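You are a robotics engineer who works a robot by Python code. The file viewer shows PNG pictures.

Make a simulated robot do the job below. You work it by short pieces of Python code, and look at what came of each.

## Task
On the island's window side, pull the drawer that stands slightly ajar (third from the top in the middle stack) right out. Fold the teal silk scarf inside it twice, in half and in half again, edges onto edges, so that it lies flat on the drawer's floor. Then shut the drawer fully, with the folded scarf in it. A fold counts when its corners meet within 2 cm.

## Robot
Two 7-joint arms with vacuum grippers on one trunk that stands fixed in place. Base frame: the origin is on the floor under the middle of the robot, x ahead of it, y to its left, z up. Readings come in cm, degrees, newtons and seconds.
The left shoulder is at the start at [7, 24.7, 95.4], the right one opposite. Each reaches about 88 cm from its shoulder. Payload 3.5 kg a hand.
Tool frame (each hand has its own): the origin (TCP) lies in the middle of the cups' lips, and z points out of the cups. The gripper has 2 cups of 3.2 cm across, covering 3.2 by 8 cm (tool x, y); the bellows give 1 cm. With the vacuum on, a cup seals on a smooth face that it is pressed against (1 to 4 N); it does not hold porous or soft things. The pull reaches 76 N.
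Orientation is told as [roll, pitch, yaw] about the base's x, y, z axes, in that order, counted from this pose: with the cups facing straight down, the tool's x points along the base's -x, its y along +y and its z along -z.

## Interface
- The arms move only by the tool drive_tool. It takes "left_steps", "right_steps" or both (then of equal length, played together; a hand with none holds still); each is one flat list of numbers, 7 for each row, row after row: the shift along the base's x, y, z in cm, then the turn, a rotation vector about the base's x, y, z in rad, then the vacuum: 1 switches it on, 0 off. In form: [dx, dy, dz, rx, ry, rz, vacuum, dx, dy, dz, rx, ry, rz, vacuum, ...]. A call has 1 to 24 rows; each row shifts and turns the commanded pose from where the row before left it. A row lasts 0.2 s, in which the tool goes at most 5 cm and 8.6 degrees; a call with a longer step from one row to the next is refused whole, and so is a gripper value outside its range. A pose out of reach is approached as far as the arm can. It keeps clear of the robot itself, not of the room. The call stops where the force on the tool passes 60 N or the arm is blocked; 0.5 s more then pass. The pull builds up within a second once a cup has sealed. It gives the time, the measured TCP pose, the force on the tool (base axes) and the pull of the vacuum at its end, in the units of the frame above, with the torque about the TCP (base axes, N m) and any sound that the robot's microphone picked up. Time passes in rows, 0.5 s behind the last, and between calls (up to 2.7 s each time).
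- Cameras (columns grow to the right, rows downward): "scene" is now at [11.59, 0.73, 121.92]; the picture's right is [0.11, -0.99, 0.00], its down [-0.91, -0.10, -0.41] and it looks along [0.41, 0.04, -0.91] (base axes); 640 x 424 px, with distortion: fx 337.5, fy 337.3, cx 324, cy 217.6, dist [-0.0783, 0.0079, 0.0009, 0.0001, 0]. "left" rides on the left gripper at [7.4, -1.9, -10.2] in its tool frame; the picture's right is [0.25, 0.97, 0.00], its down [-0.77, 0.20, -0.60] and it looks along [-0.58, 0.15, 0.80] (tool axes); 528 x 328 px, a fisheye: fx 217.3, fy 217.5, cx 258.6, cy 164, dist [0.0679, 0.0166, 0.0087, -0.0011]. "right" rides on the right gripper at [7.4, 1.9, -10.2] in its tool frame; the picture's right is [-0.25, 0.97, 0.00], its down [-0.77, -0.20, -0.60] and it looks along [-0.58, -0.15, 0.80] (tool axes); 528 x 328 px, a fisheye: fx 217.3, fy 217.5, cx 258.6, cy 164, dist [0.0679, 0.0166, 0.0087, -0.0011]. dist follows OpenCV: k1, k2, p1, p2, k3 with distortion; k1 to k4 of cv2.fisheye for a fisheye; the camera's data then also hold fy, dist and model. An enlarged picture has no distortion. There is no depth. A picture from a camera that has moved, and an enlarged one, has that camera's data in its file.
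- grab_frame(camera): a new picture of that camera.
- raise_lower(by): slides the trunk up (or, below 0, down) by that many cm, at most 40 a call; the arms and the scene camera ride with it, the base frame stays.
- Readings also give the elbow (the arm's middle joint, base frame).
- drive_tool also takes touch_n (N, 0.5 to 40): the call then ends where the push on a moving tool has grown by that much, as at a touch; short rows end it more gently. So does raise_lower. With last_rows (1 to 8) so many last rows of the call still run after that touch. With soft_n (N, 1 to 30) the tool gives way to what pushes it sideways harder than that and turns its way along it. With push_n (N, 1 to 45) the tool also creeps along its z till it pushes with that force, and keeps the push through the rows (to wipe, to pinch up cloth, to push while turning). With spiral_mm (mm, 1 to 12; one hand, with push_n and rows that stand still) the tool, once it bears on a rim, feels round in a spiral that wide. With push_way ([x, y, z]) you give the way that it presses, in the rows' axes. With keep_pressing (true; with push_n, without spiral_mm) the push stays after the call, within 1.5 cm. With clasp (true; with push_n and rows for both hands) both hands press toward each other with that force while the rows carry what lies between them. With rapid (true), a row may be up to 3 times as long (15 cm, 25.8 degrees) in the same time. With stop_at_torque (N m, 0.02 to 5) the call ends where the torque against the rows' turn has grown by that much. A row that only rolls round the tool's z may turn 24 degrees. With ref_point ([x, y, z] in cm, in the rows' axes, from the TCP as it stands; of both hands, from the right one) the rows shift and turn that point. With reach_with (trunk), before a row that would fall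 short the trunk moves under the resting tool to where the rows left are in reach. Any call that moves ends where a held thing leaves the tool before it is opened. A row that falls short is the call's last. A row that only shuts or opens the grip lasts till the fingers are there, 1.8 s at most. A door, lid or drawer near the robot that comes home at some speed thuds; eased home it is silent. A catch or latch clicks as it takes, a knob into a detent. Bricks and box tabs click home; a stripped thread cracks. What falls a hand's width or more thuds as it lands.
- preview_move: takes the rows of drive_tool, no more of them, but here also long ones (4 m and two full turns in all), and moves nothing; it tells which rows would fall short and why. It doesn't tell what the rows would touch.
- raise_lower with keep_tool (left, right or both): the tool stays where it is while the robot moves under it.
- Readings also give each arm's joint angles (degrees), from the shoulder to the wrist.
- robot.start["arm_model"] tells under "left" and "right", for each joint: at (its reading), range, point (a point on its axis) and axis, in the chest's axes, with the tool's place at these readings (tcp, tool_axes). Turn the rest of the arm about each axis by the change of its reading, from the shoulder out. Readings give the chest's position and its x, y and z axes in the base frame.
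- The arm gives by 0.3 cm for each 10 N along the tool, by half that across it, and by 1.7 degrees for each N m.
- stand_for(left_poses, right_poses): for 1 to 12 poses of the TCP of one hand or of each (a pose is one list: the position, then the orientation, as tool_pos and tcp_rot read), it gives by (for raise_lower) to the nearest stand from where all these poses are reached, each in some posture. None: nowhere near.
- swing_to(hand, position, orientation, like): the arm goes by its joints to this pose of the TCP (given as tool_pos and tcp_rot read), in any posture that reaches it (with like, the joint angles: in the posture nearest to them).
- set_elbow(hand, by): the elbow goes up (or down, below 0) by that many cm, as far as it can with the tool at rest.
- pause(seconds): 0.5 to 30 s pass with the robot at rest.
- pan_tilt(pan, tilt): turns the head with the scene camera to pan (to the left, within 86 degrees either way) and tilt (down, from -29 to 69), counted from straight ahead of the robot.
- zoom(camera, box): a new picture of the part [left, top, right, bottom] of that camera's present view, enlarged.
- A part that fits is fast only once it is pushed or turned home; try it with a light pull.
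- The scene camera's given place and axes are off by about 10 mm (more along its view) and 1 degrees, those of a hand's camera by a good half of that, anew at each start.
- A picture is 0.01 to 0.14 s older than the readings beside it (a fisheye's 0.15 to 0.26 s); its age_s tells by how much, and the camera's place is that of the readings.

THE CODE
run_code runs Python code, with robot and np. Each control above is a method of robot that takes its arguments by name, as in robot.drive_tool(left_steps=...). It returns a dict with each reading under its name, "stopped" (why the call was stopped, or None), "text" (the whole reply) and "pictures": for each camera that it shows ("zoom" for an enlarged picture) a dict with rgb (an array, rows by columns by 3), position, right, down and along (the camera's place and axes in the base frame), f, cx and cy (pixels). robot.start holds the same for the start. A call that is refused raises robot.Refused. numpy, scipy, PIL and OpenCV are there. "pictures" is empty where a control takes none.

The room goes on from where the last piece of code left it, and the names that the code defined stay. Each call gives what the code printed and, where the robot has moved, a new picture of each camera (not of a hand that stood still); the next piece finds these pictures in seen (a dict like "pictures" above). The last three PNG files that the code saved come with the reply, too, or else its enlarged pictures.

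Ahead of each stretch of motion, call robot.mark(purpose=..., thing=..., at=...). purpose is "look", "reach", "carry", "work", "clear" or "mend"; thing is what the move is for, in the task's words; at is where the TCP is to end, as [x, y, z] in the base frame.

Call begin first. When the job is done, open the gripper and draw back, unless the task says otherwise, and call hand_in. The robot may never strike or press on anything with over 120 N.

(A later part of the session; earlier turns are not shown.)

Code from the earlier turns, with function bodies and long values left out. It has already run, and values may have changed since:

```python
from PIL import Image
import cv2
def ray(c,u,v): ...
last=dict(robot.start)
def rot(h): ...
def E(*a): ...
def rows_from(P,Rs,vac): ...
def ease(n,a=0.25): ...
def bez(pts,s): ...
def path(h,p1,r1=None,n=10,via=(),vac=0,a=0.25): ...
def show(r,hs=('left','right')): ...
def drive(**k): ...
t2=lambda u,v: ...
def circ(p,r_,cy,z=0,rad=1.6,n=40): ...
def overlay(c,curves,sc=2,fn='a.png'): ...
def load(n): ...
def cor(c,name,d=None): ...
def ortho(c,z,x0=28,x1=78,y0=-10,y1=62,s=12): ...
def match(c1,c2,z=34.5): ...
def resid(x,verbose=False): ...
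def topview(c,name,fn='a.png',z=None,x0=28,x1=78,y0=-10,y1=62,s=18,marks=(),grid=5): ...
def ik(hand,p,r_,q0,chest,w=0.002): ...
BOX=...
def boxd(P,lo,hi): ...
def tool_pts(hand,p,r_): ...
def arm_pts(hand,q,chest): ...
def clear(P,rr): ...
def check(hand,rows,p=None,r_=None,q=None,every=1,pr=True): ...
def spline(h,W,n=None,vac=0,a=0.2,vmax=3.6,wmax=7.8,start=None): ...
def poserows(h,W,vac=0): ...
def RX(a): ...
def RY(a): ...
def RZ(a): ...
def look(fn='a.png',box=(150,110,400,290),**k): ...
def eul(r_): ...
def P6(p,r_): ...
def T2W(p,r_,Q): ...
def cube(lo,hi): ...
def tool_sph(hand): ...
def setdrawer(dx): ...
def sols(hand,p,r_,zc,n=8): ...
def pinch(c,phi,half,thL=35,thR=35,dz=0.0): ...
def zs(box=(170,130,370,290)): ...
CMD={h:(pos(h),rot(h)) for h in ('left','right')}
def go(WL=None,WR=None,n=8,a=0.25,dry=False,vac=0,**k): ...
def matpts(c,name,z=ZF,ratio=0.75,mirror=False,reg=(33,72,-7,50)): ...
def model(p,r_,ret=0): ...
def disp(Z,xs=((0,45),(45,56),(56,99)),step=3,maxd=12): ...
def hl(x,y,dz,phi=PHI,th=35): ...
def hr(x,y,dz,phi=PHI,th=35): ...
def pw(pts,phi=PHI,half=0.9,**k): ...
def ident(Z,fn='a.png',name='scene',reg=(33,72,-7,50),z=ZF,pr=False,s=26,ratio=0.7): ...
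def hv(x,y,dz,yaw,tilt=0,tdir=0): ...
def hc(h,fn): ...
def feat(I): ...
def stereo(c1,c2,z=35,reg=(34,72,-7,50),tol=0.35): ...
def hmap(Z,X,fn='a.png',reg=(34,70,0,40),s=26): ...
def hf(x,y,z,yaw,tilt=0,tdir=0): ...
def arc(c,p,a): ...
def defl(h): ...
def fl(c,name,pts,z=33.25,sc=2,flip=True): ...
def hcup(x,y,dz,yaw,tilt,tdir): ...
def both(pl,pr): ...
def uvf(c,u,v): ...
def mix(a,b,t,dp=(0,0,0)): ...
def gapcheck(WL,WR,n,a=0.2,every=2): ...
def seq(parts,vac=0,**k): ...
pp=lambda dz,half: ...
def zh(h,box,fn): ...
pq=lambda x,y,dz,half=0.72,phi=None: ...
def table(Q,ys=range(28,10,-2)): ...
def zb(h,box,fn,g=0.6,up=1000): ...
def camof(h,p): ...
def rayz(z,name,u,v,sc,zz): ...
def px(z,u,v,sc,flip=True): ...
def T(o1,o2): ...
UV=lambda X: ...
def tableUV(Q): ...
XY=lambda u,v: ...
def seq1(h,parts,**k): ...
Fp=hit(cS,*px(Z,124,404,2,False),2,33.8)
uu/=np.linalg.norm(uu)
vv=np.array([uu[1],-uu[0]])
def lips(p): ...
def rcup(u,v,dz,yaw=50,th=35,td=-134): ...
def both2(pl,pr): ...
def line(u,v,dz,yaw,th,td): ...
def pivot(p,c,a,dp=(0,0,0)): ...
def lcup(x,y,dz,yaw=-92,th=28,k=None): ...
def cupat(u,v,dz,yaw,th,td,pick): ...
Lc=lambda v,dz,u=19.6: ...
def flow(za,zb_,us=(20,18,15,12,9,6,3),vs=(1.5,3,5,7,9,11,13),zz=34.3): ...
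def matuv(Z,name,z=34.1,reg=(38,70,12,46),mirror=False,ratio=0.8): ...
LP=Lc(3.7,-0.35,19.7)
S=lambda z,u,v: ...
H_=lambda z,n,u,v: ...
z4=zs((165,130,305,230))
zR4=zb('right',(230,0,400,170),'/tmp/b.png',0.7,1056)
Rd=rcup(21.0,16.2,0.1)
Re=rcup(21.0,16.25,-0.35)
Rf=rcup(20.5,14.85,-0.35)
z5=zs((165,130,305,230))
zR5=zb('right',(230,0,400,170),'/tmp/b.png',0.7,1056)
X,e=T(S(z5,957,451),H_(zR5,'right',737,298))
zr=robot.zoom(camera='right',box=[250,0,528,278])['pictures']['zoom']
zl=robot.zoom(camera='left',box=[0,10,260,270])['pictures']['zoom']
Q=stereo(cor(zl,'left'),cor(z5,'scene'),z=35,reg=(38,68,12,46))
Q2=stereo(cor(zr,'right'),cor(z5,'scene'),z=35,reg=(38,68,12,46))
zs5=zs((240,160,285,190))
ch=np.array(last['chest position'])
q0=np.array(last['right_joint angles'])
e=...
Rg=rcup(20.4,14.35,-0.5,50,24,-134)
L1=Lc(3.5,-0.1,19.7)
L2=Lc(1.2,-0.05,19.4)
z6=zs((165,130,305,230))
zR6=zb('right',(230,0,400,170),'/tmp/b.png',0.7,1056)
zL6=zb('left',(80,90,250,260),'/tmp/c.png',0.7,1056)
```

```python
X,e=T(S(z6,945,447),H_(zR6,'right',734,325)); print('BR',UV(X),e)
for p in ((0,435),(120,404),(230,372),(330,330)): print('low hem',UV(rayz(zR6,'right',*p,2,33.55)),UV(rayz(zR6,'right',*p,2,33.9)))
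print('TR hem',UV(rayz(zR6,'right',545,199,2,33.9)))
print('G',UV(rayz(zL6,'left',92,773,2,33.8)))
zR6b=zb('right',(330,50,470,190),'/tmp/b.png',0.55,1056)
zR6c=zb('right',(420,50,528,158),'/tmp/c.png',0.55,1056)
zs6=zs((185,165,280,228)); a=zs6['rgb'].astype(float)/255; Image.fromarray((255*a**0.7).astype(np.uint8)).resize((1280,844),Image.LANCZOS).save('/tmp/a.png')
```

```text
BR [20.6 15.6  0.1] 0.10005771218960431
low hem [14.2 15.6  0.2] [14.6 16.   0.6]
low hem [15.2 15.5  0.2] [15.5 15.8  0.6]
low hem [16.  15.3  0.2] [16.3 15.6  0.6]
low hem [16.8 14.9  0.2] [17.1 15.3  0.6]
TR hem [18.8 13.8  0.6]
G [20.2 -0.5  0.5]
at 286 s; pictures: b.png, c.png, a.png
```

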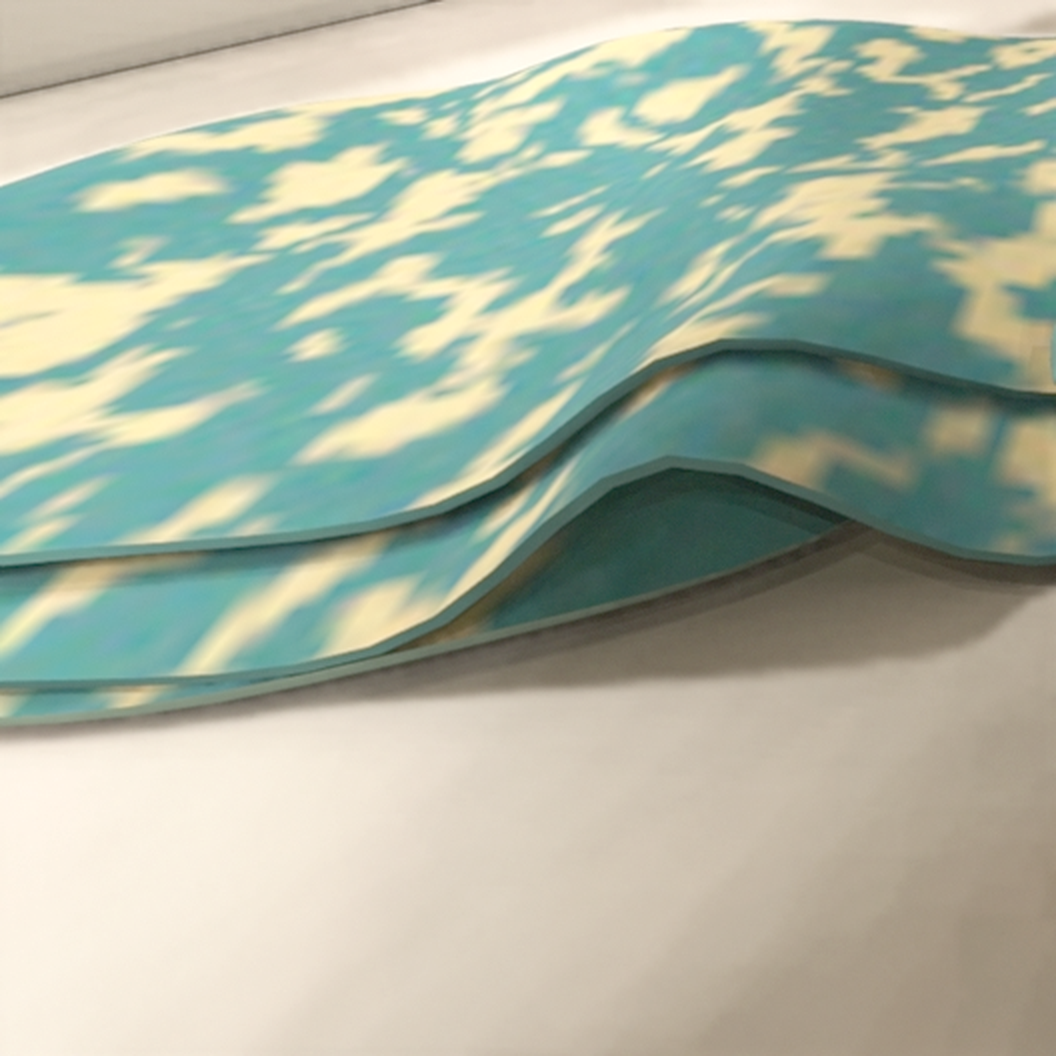

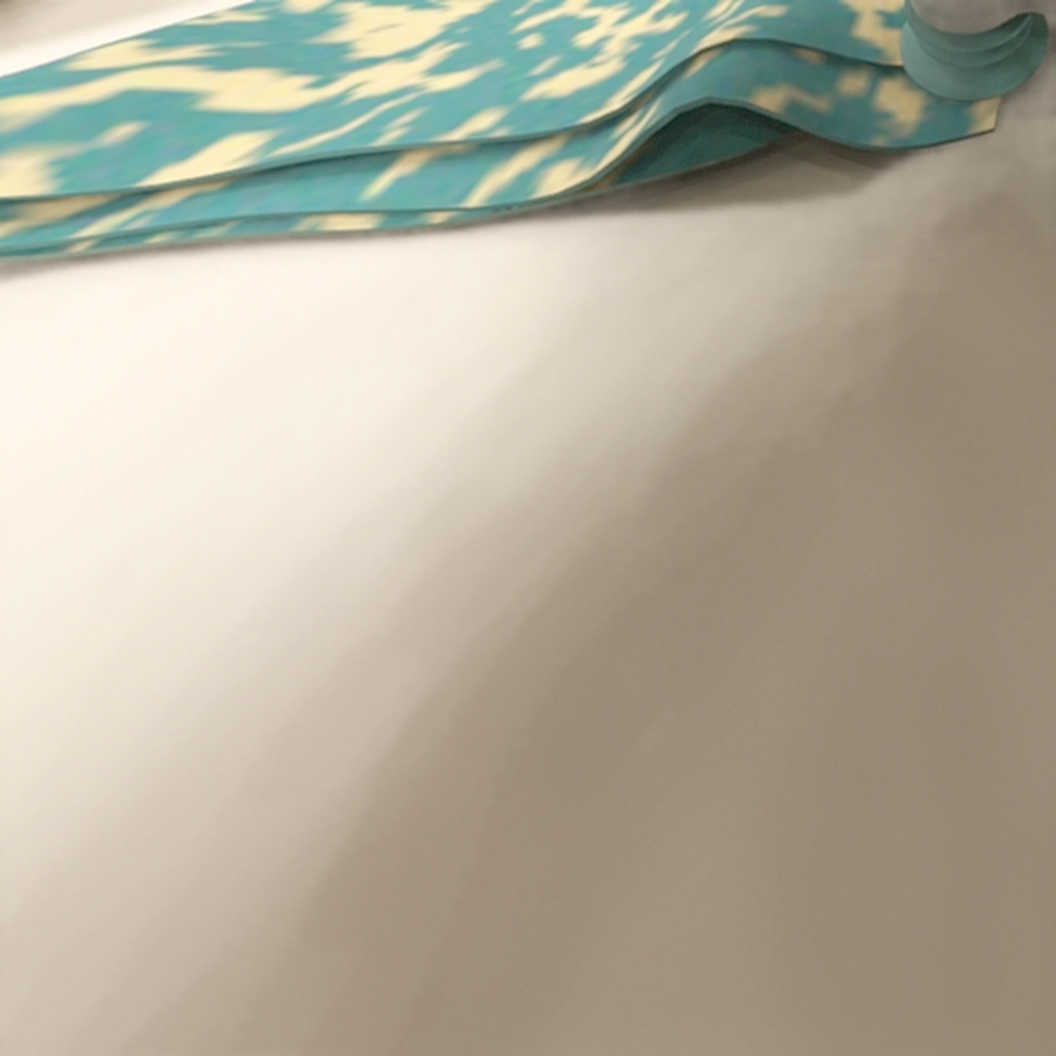

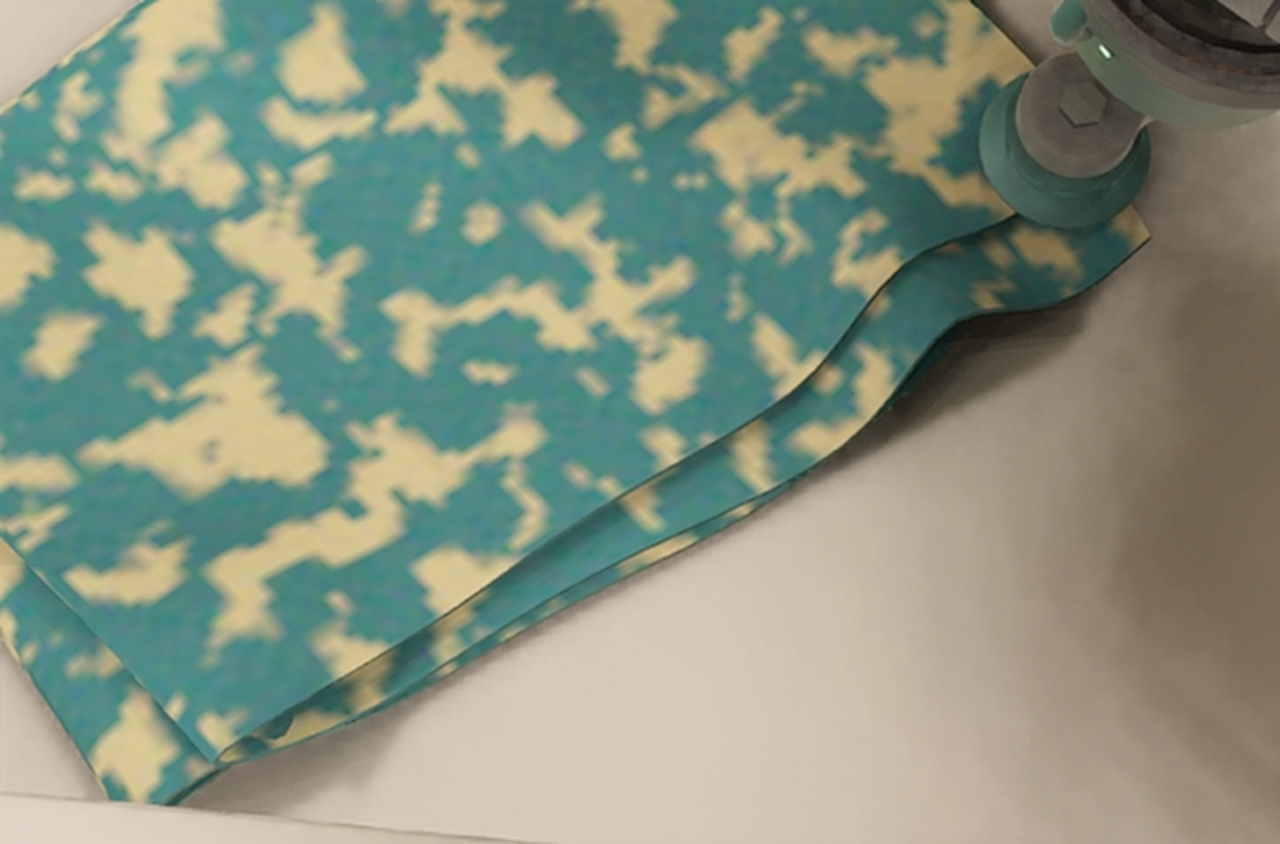

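```python
print(BOX)
C,rr=tool_sph('right'); print(np.c_[C,rr].round(1))
print(robot.start['arm_model']['left'] if isinstance(robot.start['arm_model']['left'],str) else [ (k,v) for k,v in robot.start['arm_model']['left'].items()][:2])
```

```text
{'cab': ([66.4, -80, 52], [120, 140, 86]), 'top': ([63, -80, 85], [120, 140, 91]), 'h2': ([63.3, 17, 59], [66.4, 33, 60.8]), 'h1': ([63.3, 17, 73], [66.4, 33, 75.5]), 'front': ([31.2, -9.7, 32], [34.4, 60, 51.7]), 'wallR': ([33, -8, 32], [75, -6.8, 48.7]), 'wallL': ([33, 57.1, 32], [75, 58.3, 48.7]), 'cabR': ([66.4, -80, 0], [120, -9, 86]), 'cabL': ([66.4, 59.5, 0], [120, 140, 86]), 'back': ([74.9, -8, 32], [76, 58, 49])}
[[  0.    2.4  -1.2   1.4]
 [  0.   -2.4  -1.2   1.4]
 [  0.    0.   -2.    1.2]
 [  0.    0.   -4.5   1. ]
 [  0.    0.   -8.    2.4]
 [  0.    0.  -10.5   2.9]
 [  0.    0.  -12.5   3.5]
 [  0.    0.  -16.    3.6]
 [  0.    0.  -19.    4.4]
 [  7.9   2.  -11.    2.2]
 [  5.    1.3 -12.    1.3]
 [ -3.6   0.   -7.8   2.2]
 [  0.   -3.   -7.    1. ]]
[('at', [129.16, 26.62, -23.64, 119.87, -2.97, -4.54, -34.69]), ('range', [[-66.0, 170.0], [-23.0, 147.0], [-147.0, 147.0], [2.0, 144.0], [-84.0, 84.0], [-115.0, 115.0], [-172.0, 172.0]])]
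at 286 s; pictures: none, as the robot has not moved
```

```python
def segd(a,b,P):
    d=b-a; t=np.clip((P-a)@d/(d@d),0,1); return np.linalg.norm(P-a-t[:,None]*d,axis=1)
edge=[np.r_[XY(20.4,v),33.8] for v in (0,2.5,5,8,11,13.5,15.5)]
LPin=Lc(8.8,-0.35,19.0)
qL,eL=ik('left',*LPin,np.array(last['left_joint angles']),ch); A,a_=tool_pts('left',*LPin); B,b_=arm_pts('left',qL,ch); LA=np.vstack([A,B]); La=np.r_[a_,b_]
out=[]
import itertools
for x,y,dz,th,td,dy in itertools.product((55,57,59,61,63),(8,10,12,14,16),(0.5,1.5,2.5),(36,42,48,54),(-105,-95,-85,-75,-65),(-20,0,20)):
    yaw=td+180+dy; p=hv(x,y,dz,yaw,th,td); P,rr=tool_pts('right',*p)
    c=clear(P,rr)[0]
    if c<1.6 or (P[9:11,2]-rr[9:11]).min()<33.9: continue
    cam=camof('right',p)
    vis=[(segd(cam,e,P[:5])-rr[:5]).min()>0.15 for e in edge]
    if sum(vis)<7: continue
    gap=(np.linalg.norm(P[:,None]-LA[None],axis=2)-rr[:,None]-La[None]).min()
    if gap<1.5: continue
    d=cam-edge[3]; el=np.degrees(np.arctan2(d[2],np.linalg.norm(d[:2]))); off=np.degrees(np.arccos(d[:2]@uu/np.linalg.norm(d[:2])))
    out.append((el*2+off+np.linalg.norm(d),x,y,dz,yaw,th,td,round(el,1),round(off),round(np.linalg.norm(d),1),c))
out.sort(); print(len(out)); n=0
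for o in out[:200]:
    p=hv(*o[1:7]); q,e=ik('right',*p,np.array(last['right_joint angles']),ch); ca=clear(*arm_pts('right',q,ch))
    if e<0.1 and ca[0]>1.6:
        print(o[1:],np.round(q),ca,camof('right',p).round(1)); n+=1
        if n>10: break
```

```text
355
(55, 16, 0.5, 135, 48, -65, np.float64(9.4), 36, np.float64(18.9), 2.1) [  70.  -15.   43.   27.    1.  -56. -131.] (2.0, 'cab', 17) [61.   4.8 36.9]
(55, 16, 1.5, 115, 54, -65, np.float64(7.0), 44, np.float64(19.7), 2.3) [  66.  -16.   49.   21.    4.  -62. -117.] (1.7, 'wallR', 11) [58.6  3.8 36.2]
(57, 16, 1.5, 125, 48, -75, np.float64(11.8), 37, np.float64(19.9), 1.9) [  73.  -11.   48.   37.    4.  -45. -128.] (1.8, 'cab', 17) [61.   4.  37.9]
(55, 16, 0.5, 125, 48, -75, np.float64(9.0), 43, np.float64(19.6), 4.1) [  74.   -9.   49.   44.    4.  -40. -129.] (2.3, 'wallR', 11) [59.   4.  36.9]
(59, 16, 1.5, 115, 48, -85, np.float64(11.5), 37, np.float64(20.4), 2.3) [  73.   -9.   51.   40.    5.  -36. -123.] (2.2, 'cab', 17) [60.8  3.4 37.9]
(55, 16, 0.5, 135, 42, -65, np.float64(12.9), 37, np.float64(18.9), 2.1) [  73.  -16.   40.   32.    5.  -51. -131.] (2.0, 'cab', 17) [60.9  5.  38. ]
(55, 14, 0.5, 135, 42, -65, np.float64(11.7), 37, np.float64(20.8), 2.1) [  76.  -13.   41.   38.    5.  -49. -132.] (2.0, 'cab', 17) [60.9  3.  38. ]
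(61, 16, 1.5, 105, 48, -95, np.float64(11.5), 38, np.float64(20.5), 2.7) [  73.   -8.   53.   42.    5.  -27. -118.] (2.5, 'wallR', 13) [60.6  3.3 37.9]
(55, 12, 0.5, 135, 42, -65, np.float64(10.6), 38, np.float64(22.8), 2.1) [  77.   -9.   42.   43.    6.  -47. -134.] (2.0, 'cab', 17) [60.9  1.  38. ]
(55, 16, 1.5, 115, 48, -65, np.float64(10.5), 44, np.float64(19.8), 1.9) [  71.  -15.   47.   29.    8.  -55. -117.] (1.8, 'cab', 17) [58.6  3.8 37.4]
(55, 14, 1.5, 115, 48, -65, np.float64(9.6), 44, np.float64(21.8), 1.9) [  73.  -11.   49.   35.   10.  -53. -120.] (1.8, 'cab', 17) [58.6  1.8 37.4]
at 286 s; pictures: none, as the robot has not moved
```

```python
WLa=[Lc(1.6,1.3,19.4),Lc(4.5,2.2,19.3),Lc(8.0,1.6,19.1),Lc(8.6,-0.35,19.0)]
LPin=WLa[-1]
gapcheck(WLa,[Rg],10,every=2)
RV=hv(55.5,15.0,1.0,125,47,-76)
sv=dict(CMD); CMD['left']=LPin
Rup=(Rg[0]+np.array([-0.2,-0.4,1.6]),Rg[1])
WRv=[Rup,hv(56,16,2.2,85,37,-105),RV]
rows=spline('right',WRv,n=15,a=0.25,start=CMD['right']); check('right',rows,p=CMD['right'][0],r_=CMD['right'][1],every=2); print(robot.preview_move(right_steps=rows)['text']); A=np.reshape(rows,(-1,7)); print(np.degrees(np.linalg.norm(A[:,3:6],axis=1)).max())
CMD.update(sv)
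```

```text
2 [65.7 27.5 36.8] [56.9 18.4 33.6] gap 5.0 (4.6, 'h2', 16) (9.9, 'h2', 15) err 0.0 0.0
4 [64.  26.  37.7] [56.9 18.4 33.6] gap 3.3 (5.4, 'h2', 16) (9.9, 'h2', 15) err 0.0 0.0
6 [62.  24.2 37.6] [56.9 18.4 33.6] gap 1.1 (7.2, 'h2', 16) (9.9, 'h2', 15) err 0.0 0.0
8 [60.6 23.1 36.7] [56.9 18.4 33.6] gap -0.3 (8.8, 'h2', 16) (9.9, 'h2', 15) err 0.0 0.0
10 [60.3 22.9 35.2] [56.9 18.4 33.6] gap -0.8 (9.6, 'h2', 15) (9.9, 'h2', 15) err 0.0 0.0
every row is in reach
1 [56.85 18.25 34.13] err0.0 tool (10.3, 'h2', 8) arm (9.8, 'h2', 15) [ 73. -20.  65.  43.  43.   6. -74.]
3 [56.56 17.6  35.67] err0.0 tool (10.1, 'h2', 8) arm (9.8, 'h2', 16) [ 75. -16.  66.  50.  43.   8. -72.]
5 [56.27 16.77 36.49] err0.0 tool (10.6, 'cab', 11) arm (10.6, 'cab', 17) [ 77. -10.  64.  60.  35.   7. -81.]
7 [56.06 16.15 36.8 ] err0.0 tool (8.5, 'wallR', 8) arm (7.8, 'wallR', 14) [ 78.  -5.  60.  64.  23.  -1. -97.]
9 [55.85 15.66 36.8 ] err0.0 tool (6.3, 'wallR', 8) arm (5.3, 'wallR', 14) [  78.   -4.   57.   62.   16.  -10. -109.]
11 [55.66 15.27 36.66] err0.0 tool (4.7, 'wallR', 8) arm (3.5, 'wallR', 14) [  78.   -4.   53.   57.   10.  -23. -120.]
13 [55.54 15.05 36.36] err0.0 tool (4.0, 'wallR', 8) arm (2.5, 'wallR', 14) [  76.   -6.   50.   50.    6.  -34. -127.]
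15 [55.5 15.  36.2] err0.0 tool (3.7, 'cab', 8) arm (2.2, 'wallR', 13) [  75.   -7.   49.   46.    5.  -38. -130.]
every row is in reach
9.248505750392415
at 286 s; pictures: scene
```

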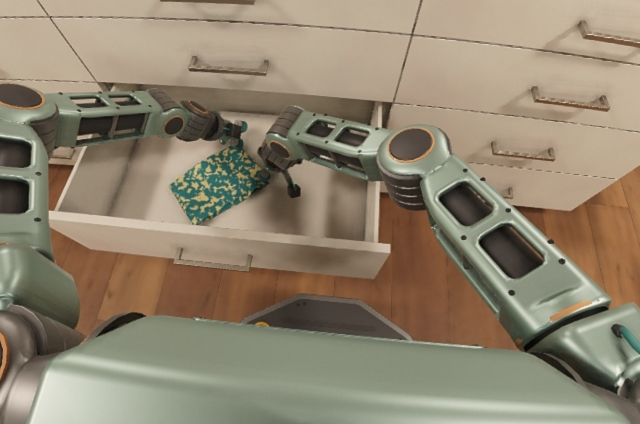

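```python
robot.mark(purpose='look',thing='teal silk scarf',at=[float(x) for x in RV[0]])
r=go(WR=WRv,n=17)
z7=zs((165,130,305,230)); Image.fromarray(z7['rgb']).resize((1280,844),Image.LANCZOS).save('/tmp/a.png'); flow(z6,z7,vs=(3,5,7,9,11,13,15))
g2=hc('right','/tmp/b.png')
```

```text
t 289.6 stopped None chest [0.06, 0.06, 80.42] []
  right [55.46, 14.96, 36.21] [-20.8, -43.5, 133.0] F [-0.1, -0.4, -0.4] T [0.0, -0.02, 0.03] pull 0.1 q [75.1, -7.1, 49.2, 46.6, 5.0, -38.1, -129.4] el [40.5, -17.81, 69.71]
u\v (3, 5, 7, 9, 11, 13, 15)
20  -0.0,-0.1?   1.0,-0.8?   0.2,-0.1?   0.1,-0.3?   1.9, 0.5?   3.0,11.6?  -5.3,-1.6?
18   0.0, 0.1?  -0.0,-0.0?   0.0,-0.0?   0.1,-0.1?  -0.2, 0.2?   0.3,-0.1?  -1.2,-2.2?
15   0.0, 0.0?  -0.0,-0.0?  -0.0, 0.1?  -0.0, 0.1?   0.0, 0.2?   0.0, 0.1?   0.0, 0.1?
12  -0.0, 0.0?   0.0, 0.1?  -0.0, 0.1    0.0, 0.1    0.0, 0.0    0.0, 0.0    0.0,-0.0 
9  -0.0, 0.0   -0.0, 0.0   -0.0, 0.0   -0.0, 0.0   -0.0, 0.0   -0.0, 0.0   -0.0, 0.0 
6  -0.0, 0.0   -0.0, 0.0   -0.0, 0.0   -0.0, 0.0   -0.0, 0.0   -0.0, 0.0   -0.0, 0.0 
3  -0.0, 0.0   -0.0, 0.0   -0.0, 0.0   -0.0, 0.0   -0.0, 0.0   -0.0, 0.0   -0.0, 0.0
at 290 s; pictures: scene, right, a.png, b.png
```

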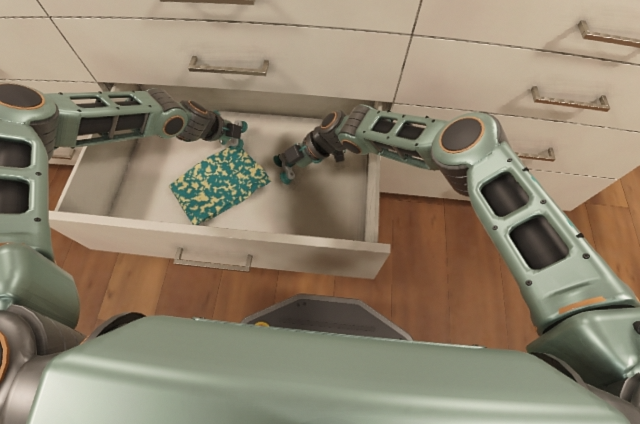

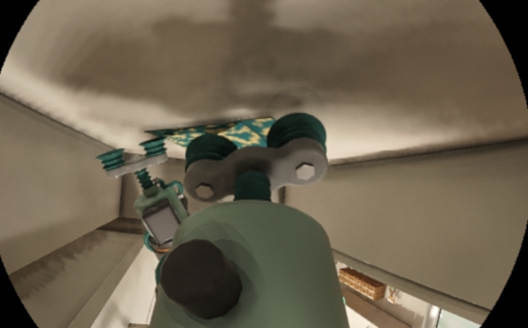

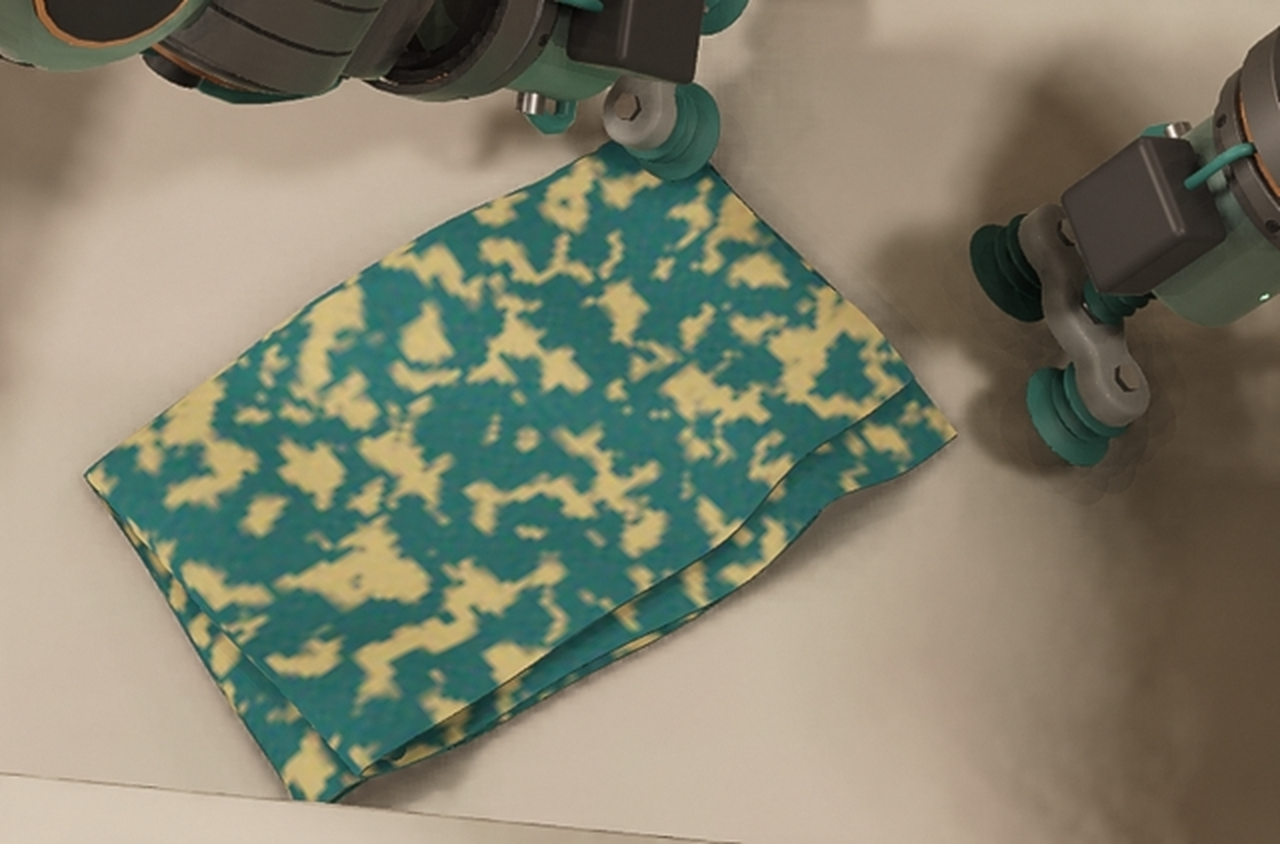

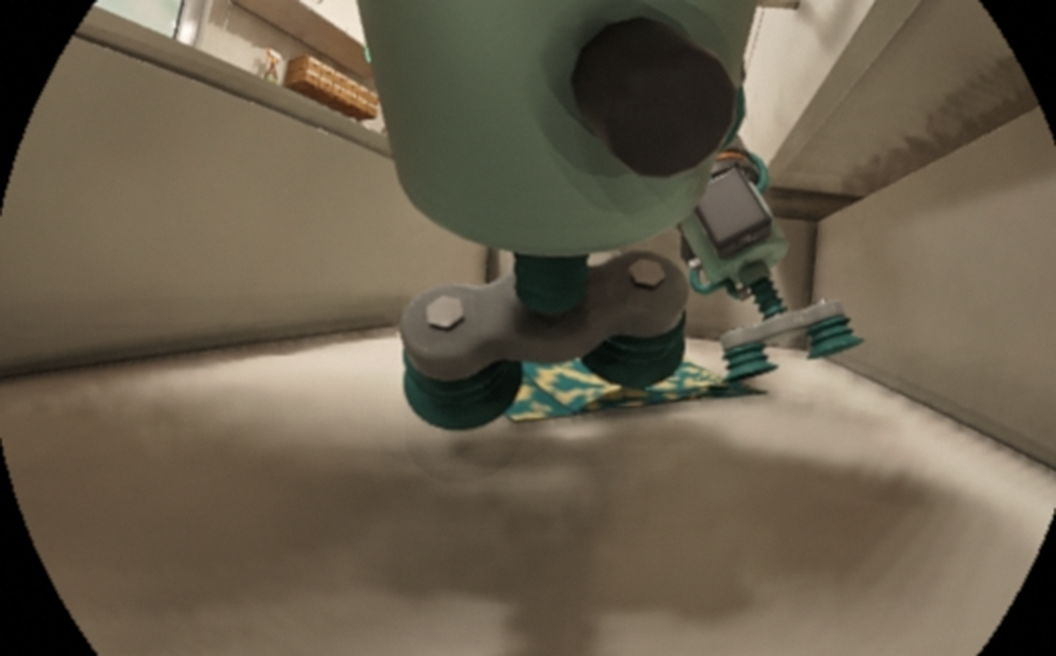

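```python
zV1=zb('right',(135,95,215,175),'/tmp/a.png',0.55,1056)
zV2=zb('right',(200,85,285,170),'/tmp/b.png',0.55,1056)
```

```text
at 290 s; pictures: a.png, b.png
```

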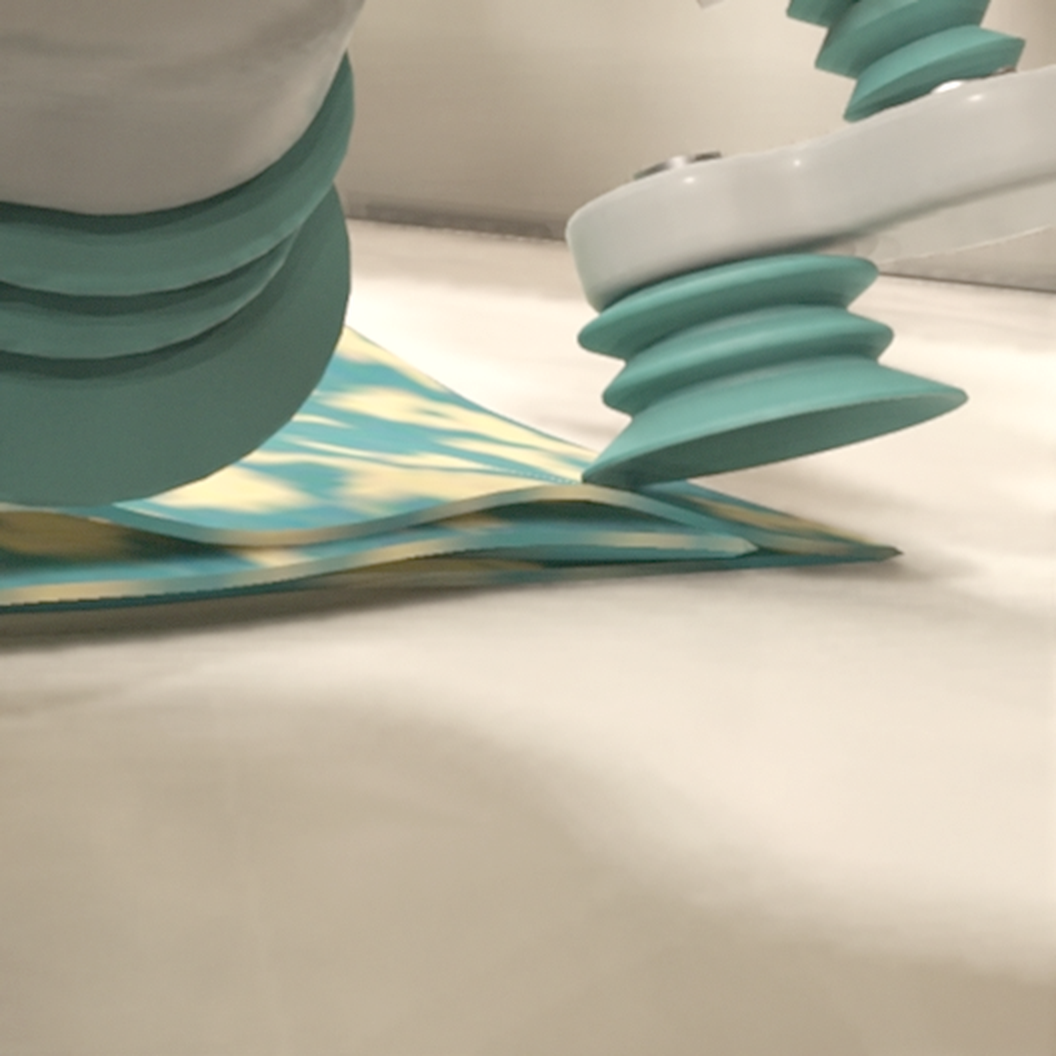

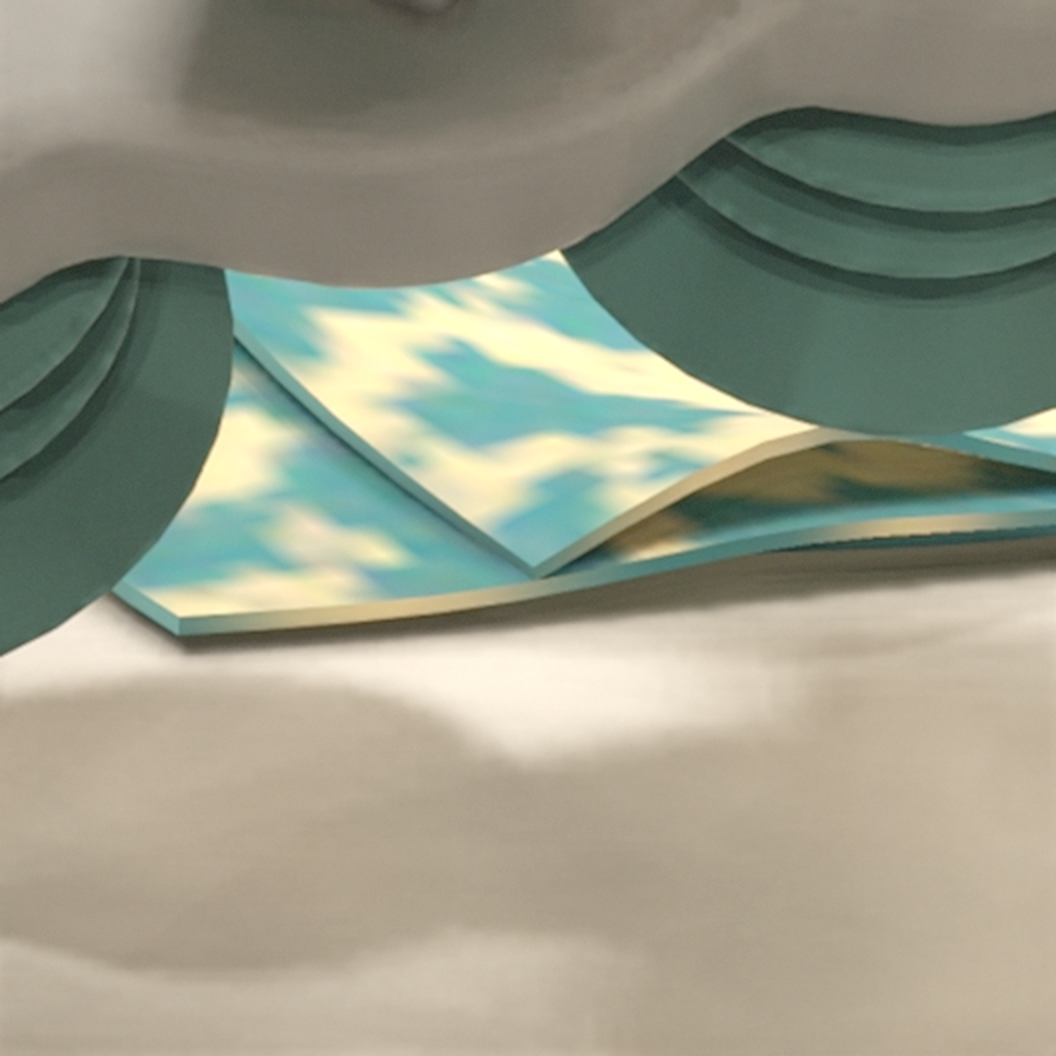

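```python
for nm,a,b in (('TR',(912,378),(538,567)),('BR',(957,434),(180,618))):
    X,e=T(S(z7,*a),H_(zV2,'right',*b)); print(nm,UV(X),round(e,2))
def rayu(z,name,u,v,u0):
    o,d=ray(*H_(z,name,u,v)); t=(u0-(o[:2]-Fp[:2])@uu)/(d[:2]@uu); return UV(o+d*t)
for nm,z_,p in (('crest',zV1,(903,552)),('nose',zV1,(755,549)),('TRtop1',zV1,(550,486)),('TRlow',zV1,(260,533)),('TRtop2',zV2,(830,430)),('lowend',zV2,(765,552)),('TLedge',zV1,(400,590)),('TLedge2',zV1,(700,568))):
    print(nm,[tuple(rayu(z_,'right',*p,u0)) for u0 in (20.0,20.5,21.0)])
zV3=zb('right',(140,108,185,153),'/tmp/a.png',0.45,1056)
zV4=zb('right',(180,103,245,168),'/tmp/b.png',0.45,1056)
```

```text
TR [21.1 13.2  0.4] 0.04
BR [21.1 15.6  0.2] 0.05
crest [(np.float64(20.0), np.float64(-0.5), np.float64(0.0)), (np.float64(20.5), np.float64(0.2), np.float64(0.2)), (np.float64(21.0), np.float64(1.0), np.float64(0.4))]
nose [(np.float64(20.0), np.float64(1.6), np.float64(0.1)), (np.float64(20.5), np.float64(2.2), np.float64(0.3)), (np.float64(21.0), np.float64(2.9), np.float64(0.5))]
TRtop1 [(np.float64(20.0), np.float64(4.3), np.float64(0.8)), (np.float64(20.5), np.float64(4.9), np.float64(1.0)), (np.float64(21.0), np.float64(5.5), np.float64(1.1))]
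TRlow [(np.float64(20.0), np.float64(7.5), np.float64(0.5)), (np.float64(20.5), np.float64(8.0), np.float64(0.7)), (np.float64(21.0), np.float64(8.5), np.float64(0.8))]
TRtop2 [(np.float64(20.0), np.float64(10.3), np.float64(0.9)), (np.float64(20.5), np.float64(10.7), np.float64(1.0)), (np.float64(21.0), np.float64(11.0), np.float64(1.2))]
lowend [(np.float64(20.0), np.float64(10.7), np.float64(0.0)), (np.float64(20.5), np.float64(11.1), np.float64(0.2)), (np.float64(21.0), np.float64(11.5), np.float64(0.4))]
TLedge [(np.float64(20.0), np.float64(5.9), np.float64(-0.0)), (np.float64(20.5), np.float64(6.4), np.float64(0.1)), (np.float64(21.0), np.float64(7.0), np.float64(0.3))]
TLedge2 [(np.float64(20.0), np.float64(2.3), np.float64(-0.0)), (np.float64(20.5), np.float64(2.9), np.float64(0.2)), (np.float64(21.0), np.float64(3.6), np.float64(0.3))]
at 290 s; pictures: a.png, b.png
```

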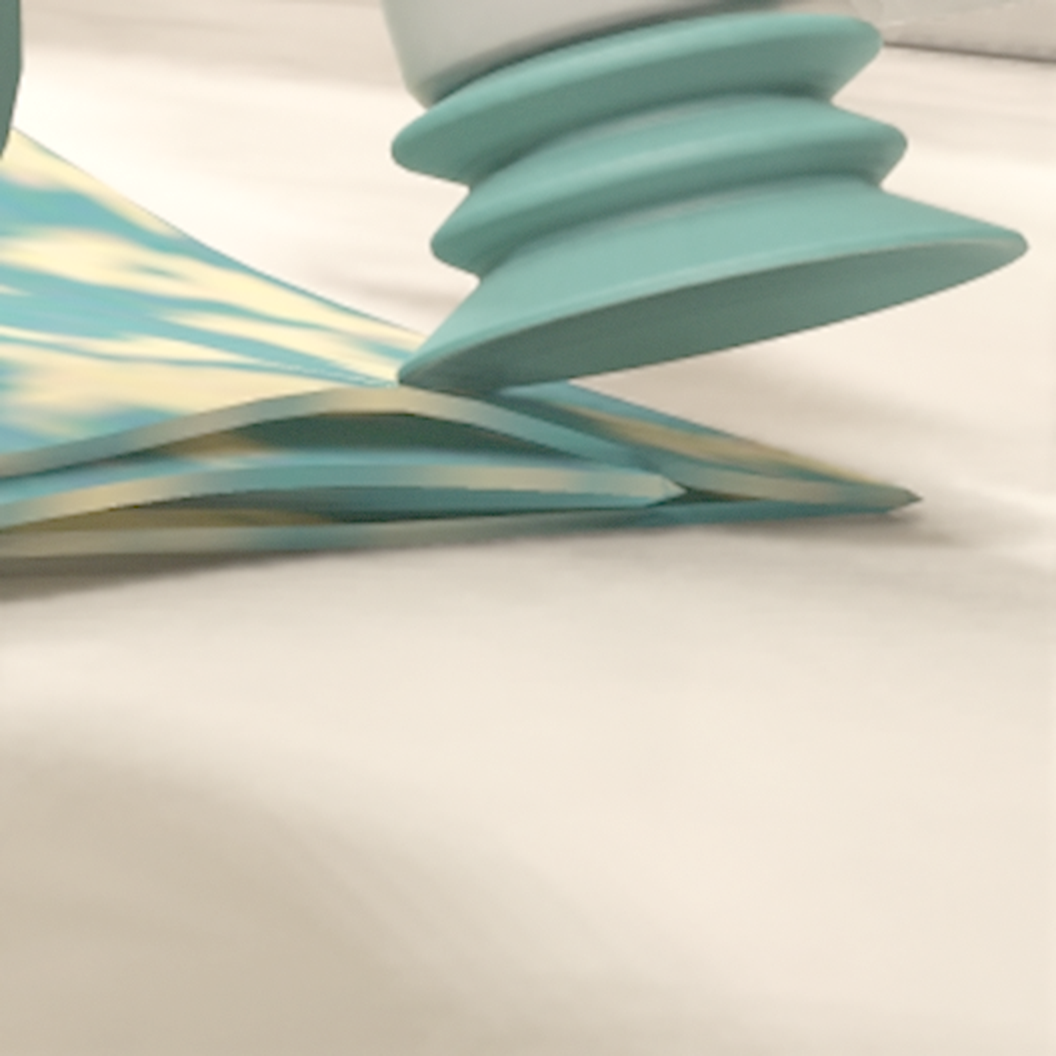

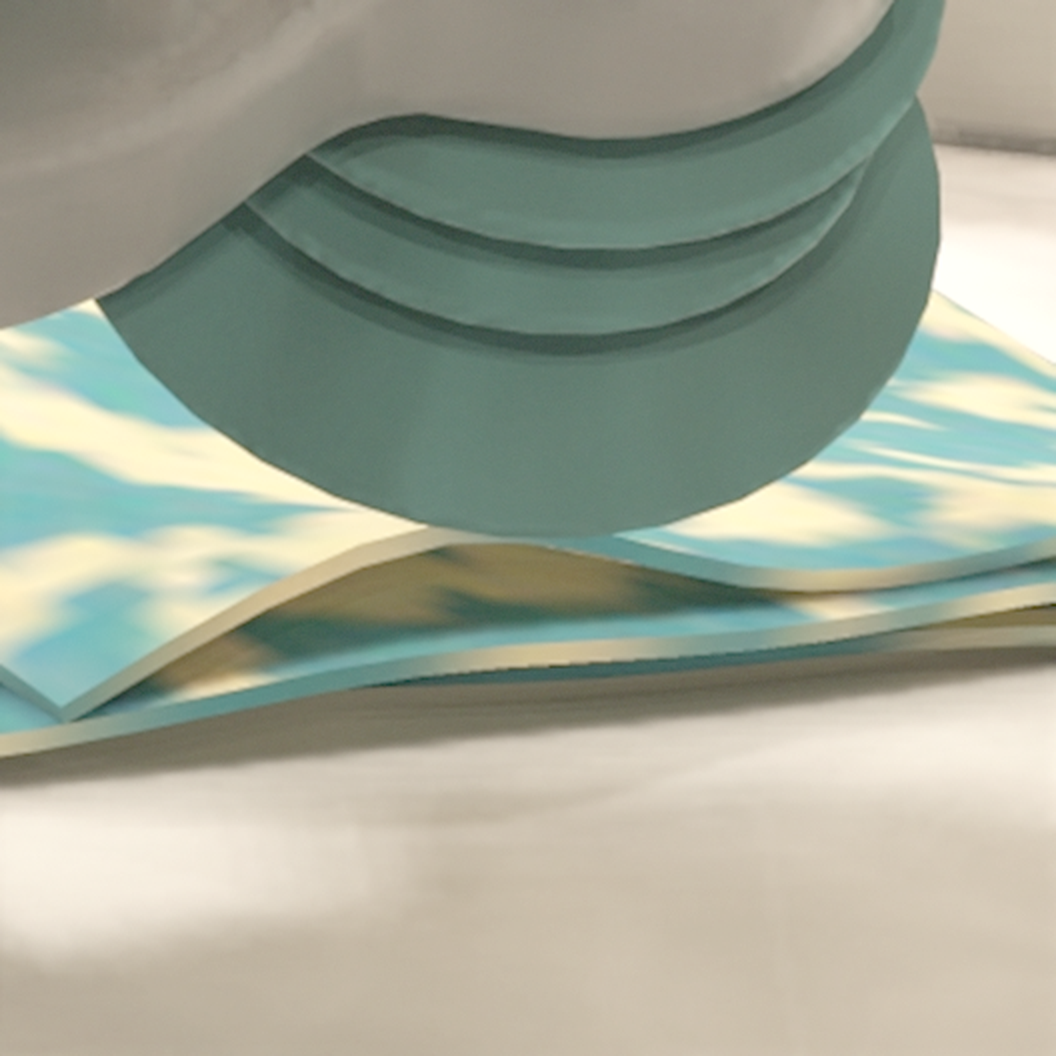

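```python
q0=np.array([72.1,-10.7,64.0,59.4,29.5,18.7,-73.5])
for dzc in (0,-5,-10):
  for dy in (0,-4,-8):
    row=[]
    for yaw in (50,100):
      q=q0.copy(); best=None
      for th in (30,25,20,15,10,5,0.5):
        p=rcup(20.3,13.3,-0.3,yaw,th,-134); p=(p[0]+[0,dy,0],p[1]); q,e=ik('right',*p,q,ch+[0,0,dzc]); c=clear(*arm_pts('right',q,ch+[0,0,dzc]))
        if e<0.1 and c[0]>2: best=(th,np.round(q).astype(int).tolist(),c)
      row.append(best)
    print(dzc,dy,row)
```

```text
0 0 [(20, [53, -23, 126, 27, 41, 47, -136], (4.7, 'front', 7)), (25, [57, -23, 111, 27, 43, 34, -171], (6.3, 'front', 7))]
0 -4 [(15, [63, -23, 101, 21, 56, 25, -110], (7.3, 'cab', 11)), (20, [73, -23, 63, 34, 46, -1, -126], (7.9, 'h2', 15))]
0 -8 [(10, [74, -22, 58, 33, 53, -10, -76], (6.5, 'cab', 17)), (15, [81, -22, 42, 44, 37, -15, -107], (7.2, 'cab', 17))]
-5 0 [(20, [73, -23, 81, 34, 56, 10, -85], (7.3, 'h2', 14)), (25, [78, -23, 67, 41, 46, 4, -122], (8.2, 'h2', 15))]
-5 -4 [(10, [60, -23, 135, 25, 60, 57, -127], (3.6, 'front', 5)), (15, [64, -23, 119, 25, 61, 41, -166], (5.2, 'front', 5))]
-5 -8 [(10, [81, -17, 64, 45, 58, -7, -72], (6.5, 'cab', 17)), (10, [82, -23, 56, 38, 54, -15, -119], (6.0, 'cab', 17))]
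-10 0 [(20, [84, -21, 70, 46, 55, 1, -69], (7.7, 'h2', 14)), (25, [90, -23, 57, 52, 42, -5, -105], (8.5, 'h2', 16))]
-10 -4 [(15, [85, -18, 69, 50, 58, -3, -69], (7.6, 'h2', 15)), (15, [87, -23, 64, 43, 56, -9, -118], (6.5, 'h2', 15))]
-10 -8 [(5, [87, -21, 62, 41, 65, -16, -73], (5.4, 'cab', 17)), (10, [93, -22, 49, 51, 48, -22, -106], (6.0, 'cab', 17))]
at 290 s; pictures: none, as the robot has not moved
```

```python
def orthoUV(c,name,z,u0,u1,v0,v1,s):
    c=cor(c,name); U,V=np.meshgrid(np.arange(u0,u1,1/s),np.arange(v0,v1,1/s))
    X=np.dstack([Fp[0]+U*uu[0]+V*vv[0],Fp[1]+U*uu[1]+V*vv[1],np.full(U.shape,z)])-np.array(c['position'])
    d=X@np.array(c['along']); mx=(X@np.array(c['right']))/d*c['f']+c['cx']; my=(X@np.array(c['down']))/d*c['f']+c['cy']
    im=cv2.remap(c['rgb'],mx.astype(np.float32),my.astype(np.float32),cv2.INTER_CUBIC); a=im/255.
    im=(255*np.clip(a/np.percentile(a,99),0,1)**0.5).astype(np.uint8).copy()
    for u in range(int(np.ceil(u0)),int(u1)+1):
        for v in range(int(np.ceil(v0)),int(v1)+1): cv2.circle(im,(int((u-u0)*s),int((v-v0)*s)),2 if (u%5 or v%5) else 4,(255,0,0),-1)
    return im
ims=[np.hstack([orthoUV(zs6,'scene',z_,10,21,12.5,17.5,55),orthoUV(zR6b,'right',z_,10,21,12.5,17.5,55)]) for z_ in (33.55,33.9,34.3)]
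Image.fromarray(np.vstack(ims)).save('/tmp/a.png')
zs7=zs((232,170,275,198)); a=zs7['rgb']/255.; Image.fromarray((255*np.clip(a/np.percentile(a,99),0,1)**0.45).astype(np.uint8)).resize((1280,844),Image.LANCZOS).save('/tmp/b.png')
```

```text
at 290 s; pictures: a.png, b.png
```

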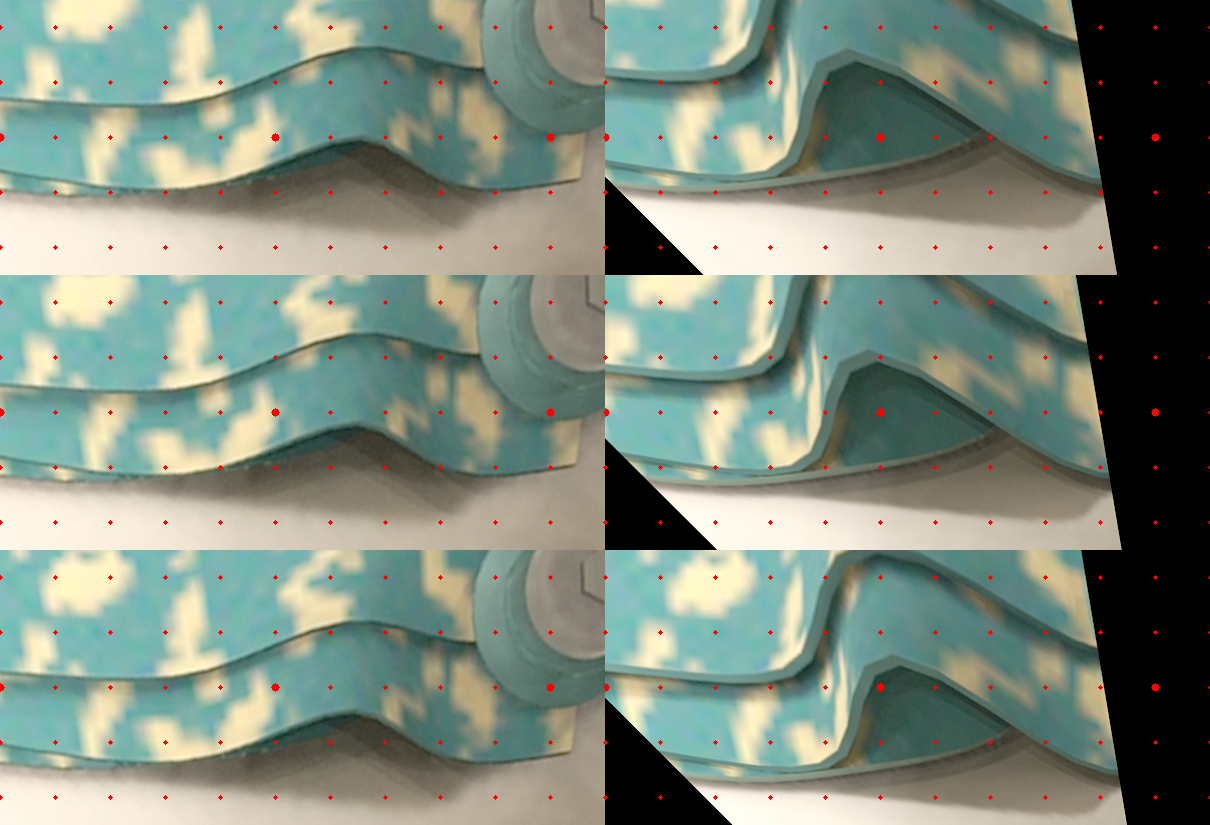

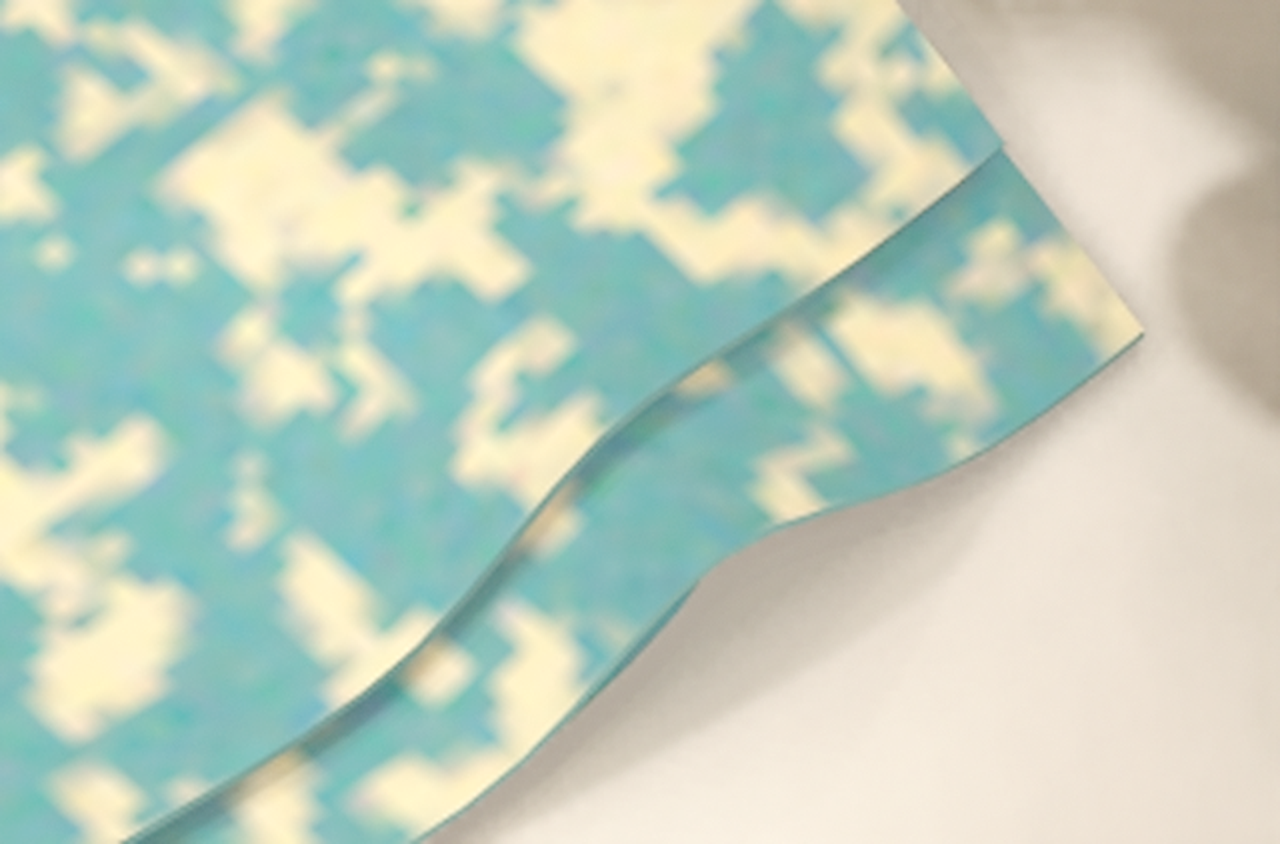

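```python
ex=np.array([1.,0.])
Rp=lambda u,v,dz,yaw=92,th=42,td=-78:cupat(u,v,dz,yaw,th,td,ex)
W1=[Rp(21.2,16.0,1.3,100,43,-77),Rp(20.6,15.15,0.8),Rp(20.6,15.15,-0.4)]
W2=[Rp(17.9,15.15,-0.4)]
print([UV(l) for l in lips(W1[-1])], camof('right',W1[-1]))
gapcheck([CMD['left']],W1+W2,14)
```

```text
[array([17.6, 18.8,  0.3]), array([20.6, 15.2, -0.3])] [50.39  6.78 37.27]
2 [66.  27.8 35.5] [54.6 15.2 36.2] gap 9.8 (4.9, 'cab', 17) (2.6, 'wallR', 13) err 0.0 0.0
4 [66.  27.8 35.5] [52.7 15.9 36.1] gap 10.2 (4.9, 'cab', 17) (3.5, 'wallR', 13) err 0.0 0.0
6 [66.  27.8 35.5] [51.3 16.8 36. ] gap 10.4 (4.9, 'cab', 17) (4.6, 'wallR', 13) err 0.0 0.0
8 [66.  27.8 35.5] [50.8 17.8 35.9] gap 10.3 (4.9, 'cab', 17) (5.7, 'wallR', 13) err 0.0 0.0
10 [66.  27.8 35.5] [51.  19.1 35.6] gap 9.5 (4.9, 'cab', 17) (6.6, 'wallR', 10) err 0.0 0.0
12 [66.  27.8 35.5] [50.3 19.8 34.3] gap 9.4 (4.9, 'cab', 17) (6.0, 'wallR', 10) err 0.0 0.0
14 [66.  27.8 35.5] [49.1 21.1 34.3] gap 9.5 (4.9, 'cab', 17) (6.6, 'wallR', 10) err 0.0 0.0
every row is in reach
at 290 s; pictures: scene
```

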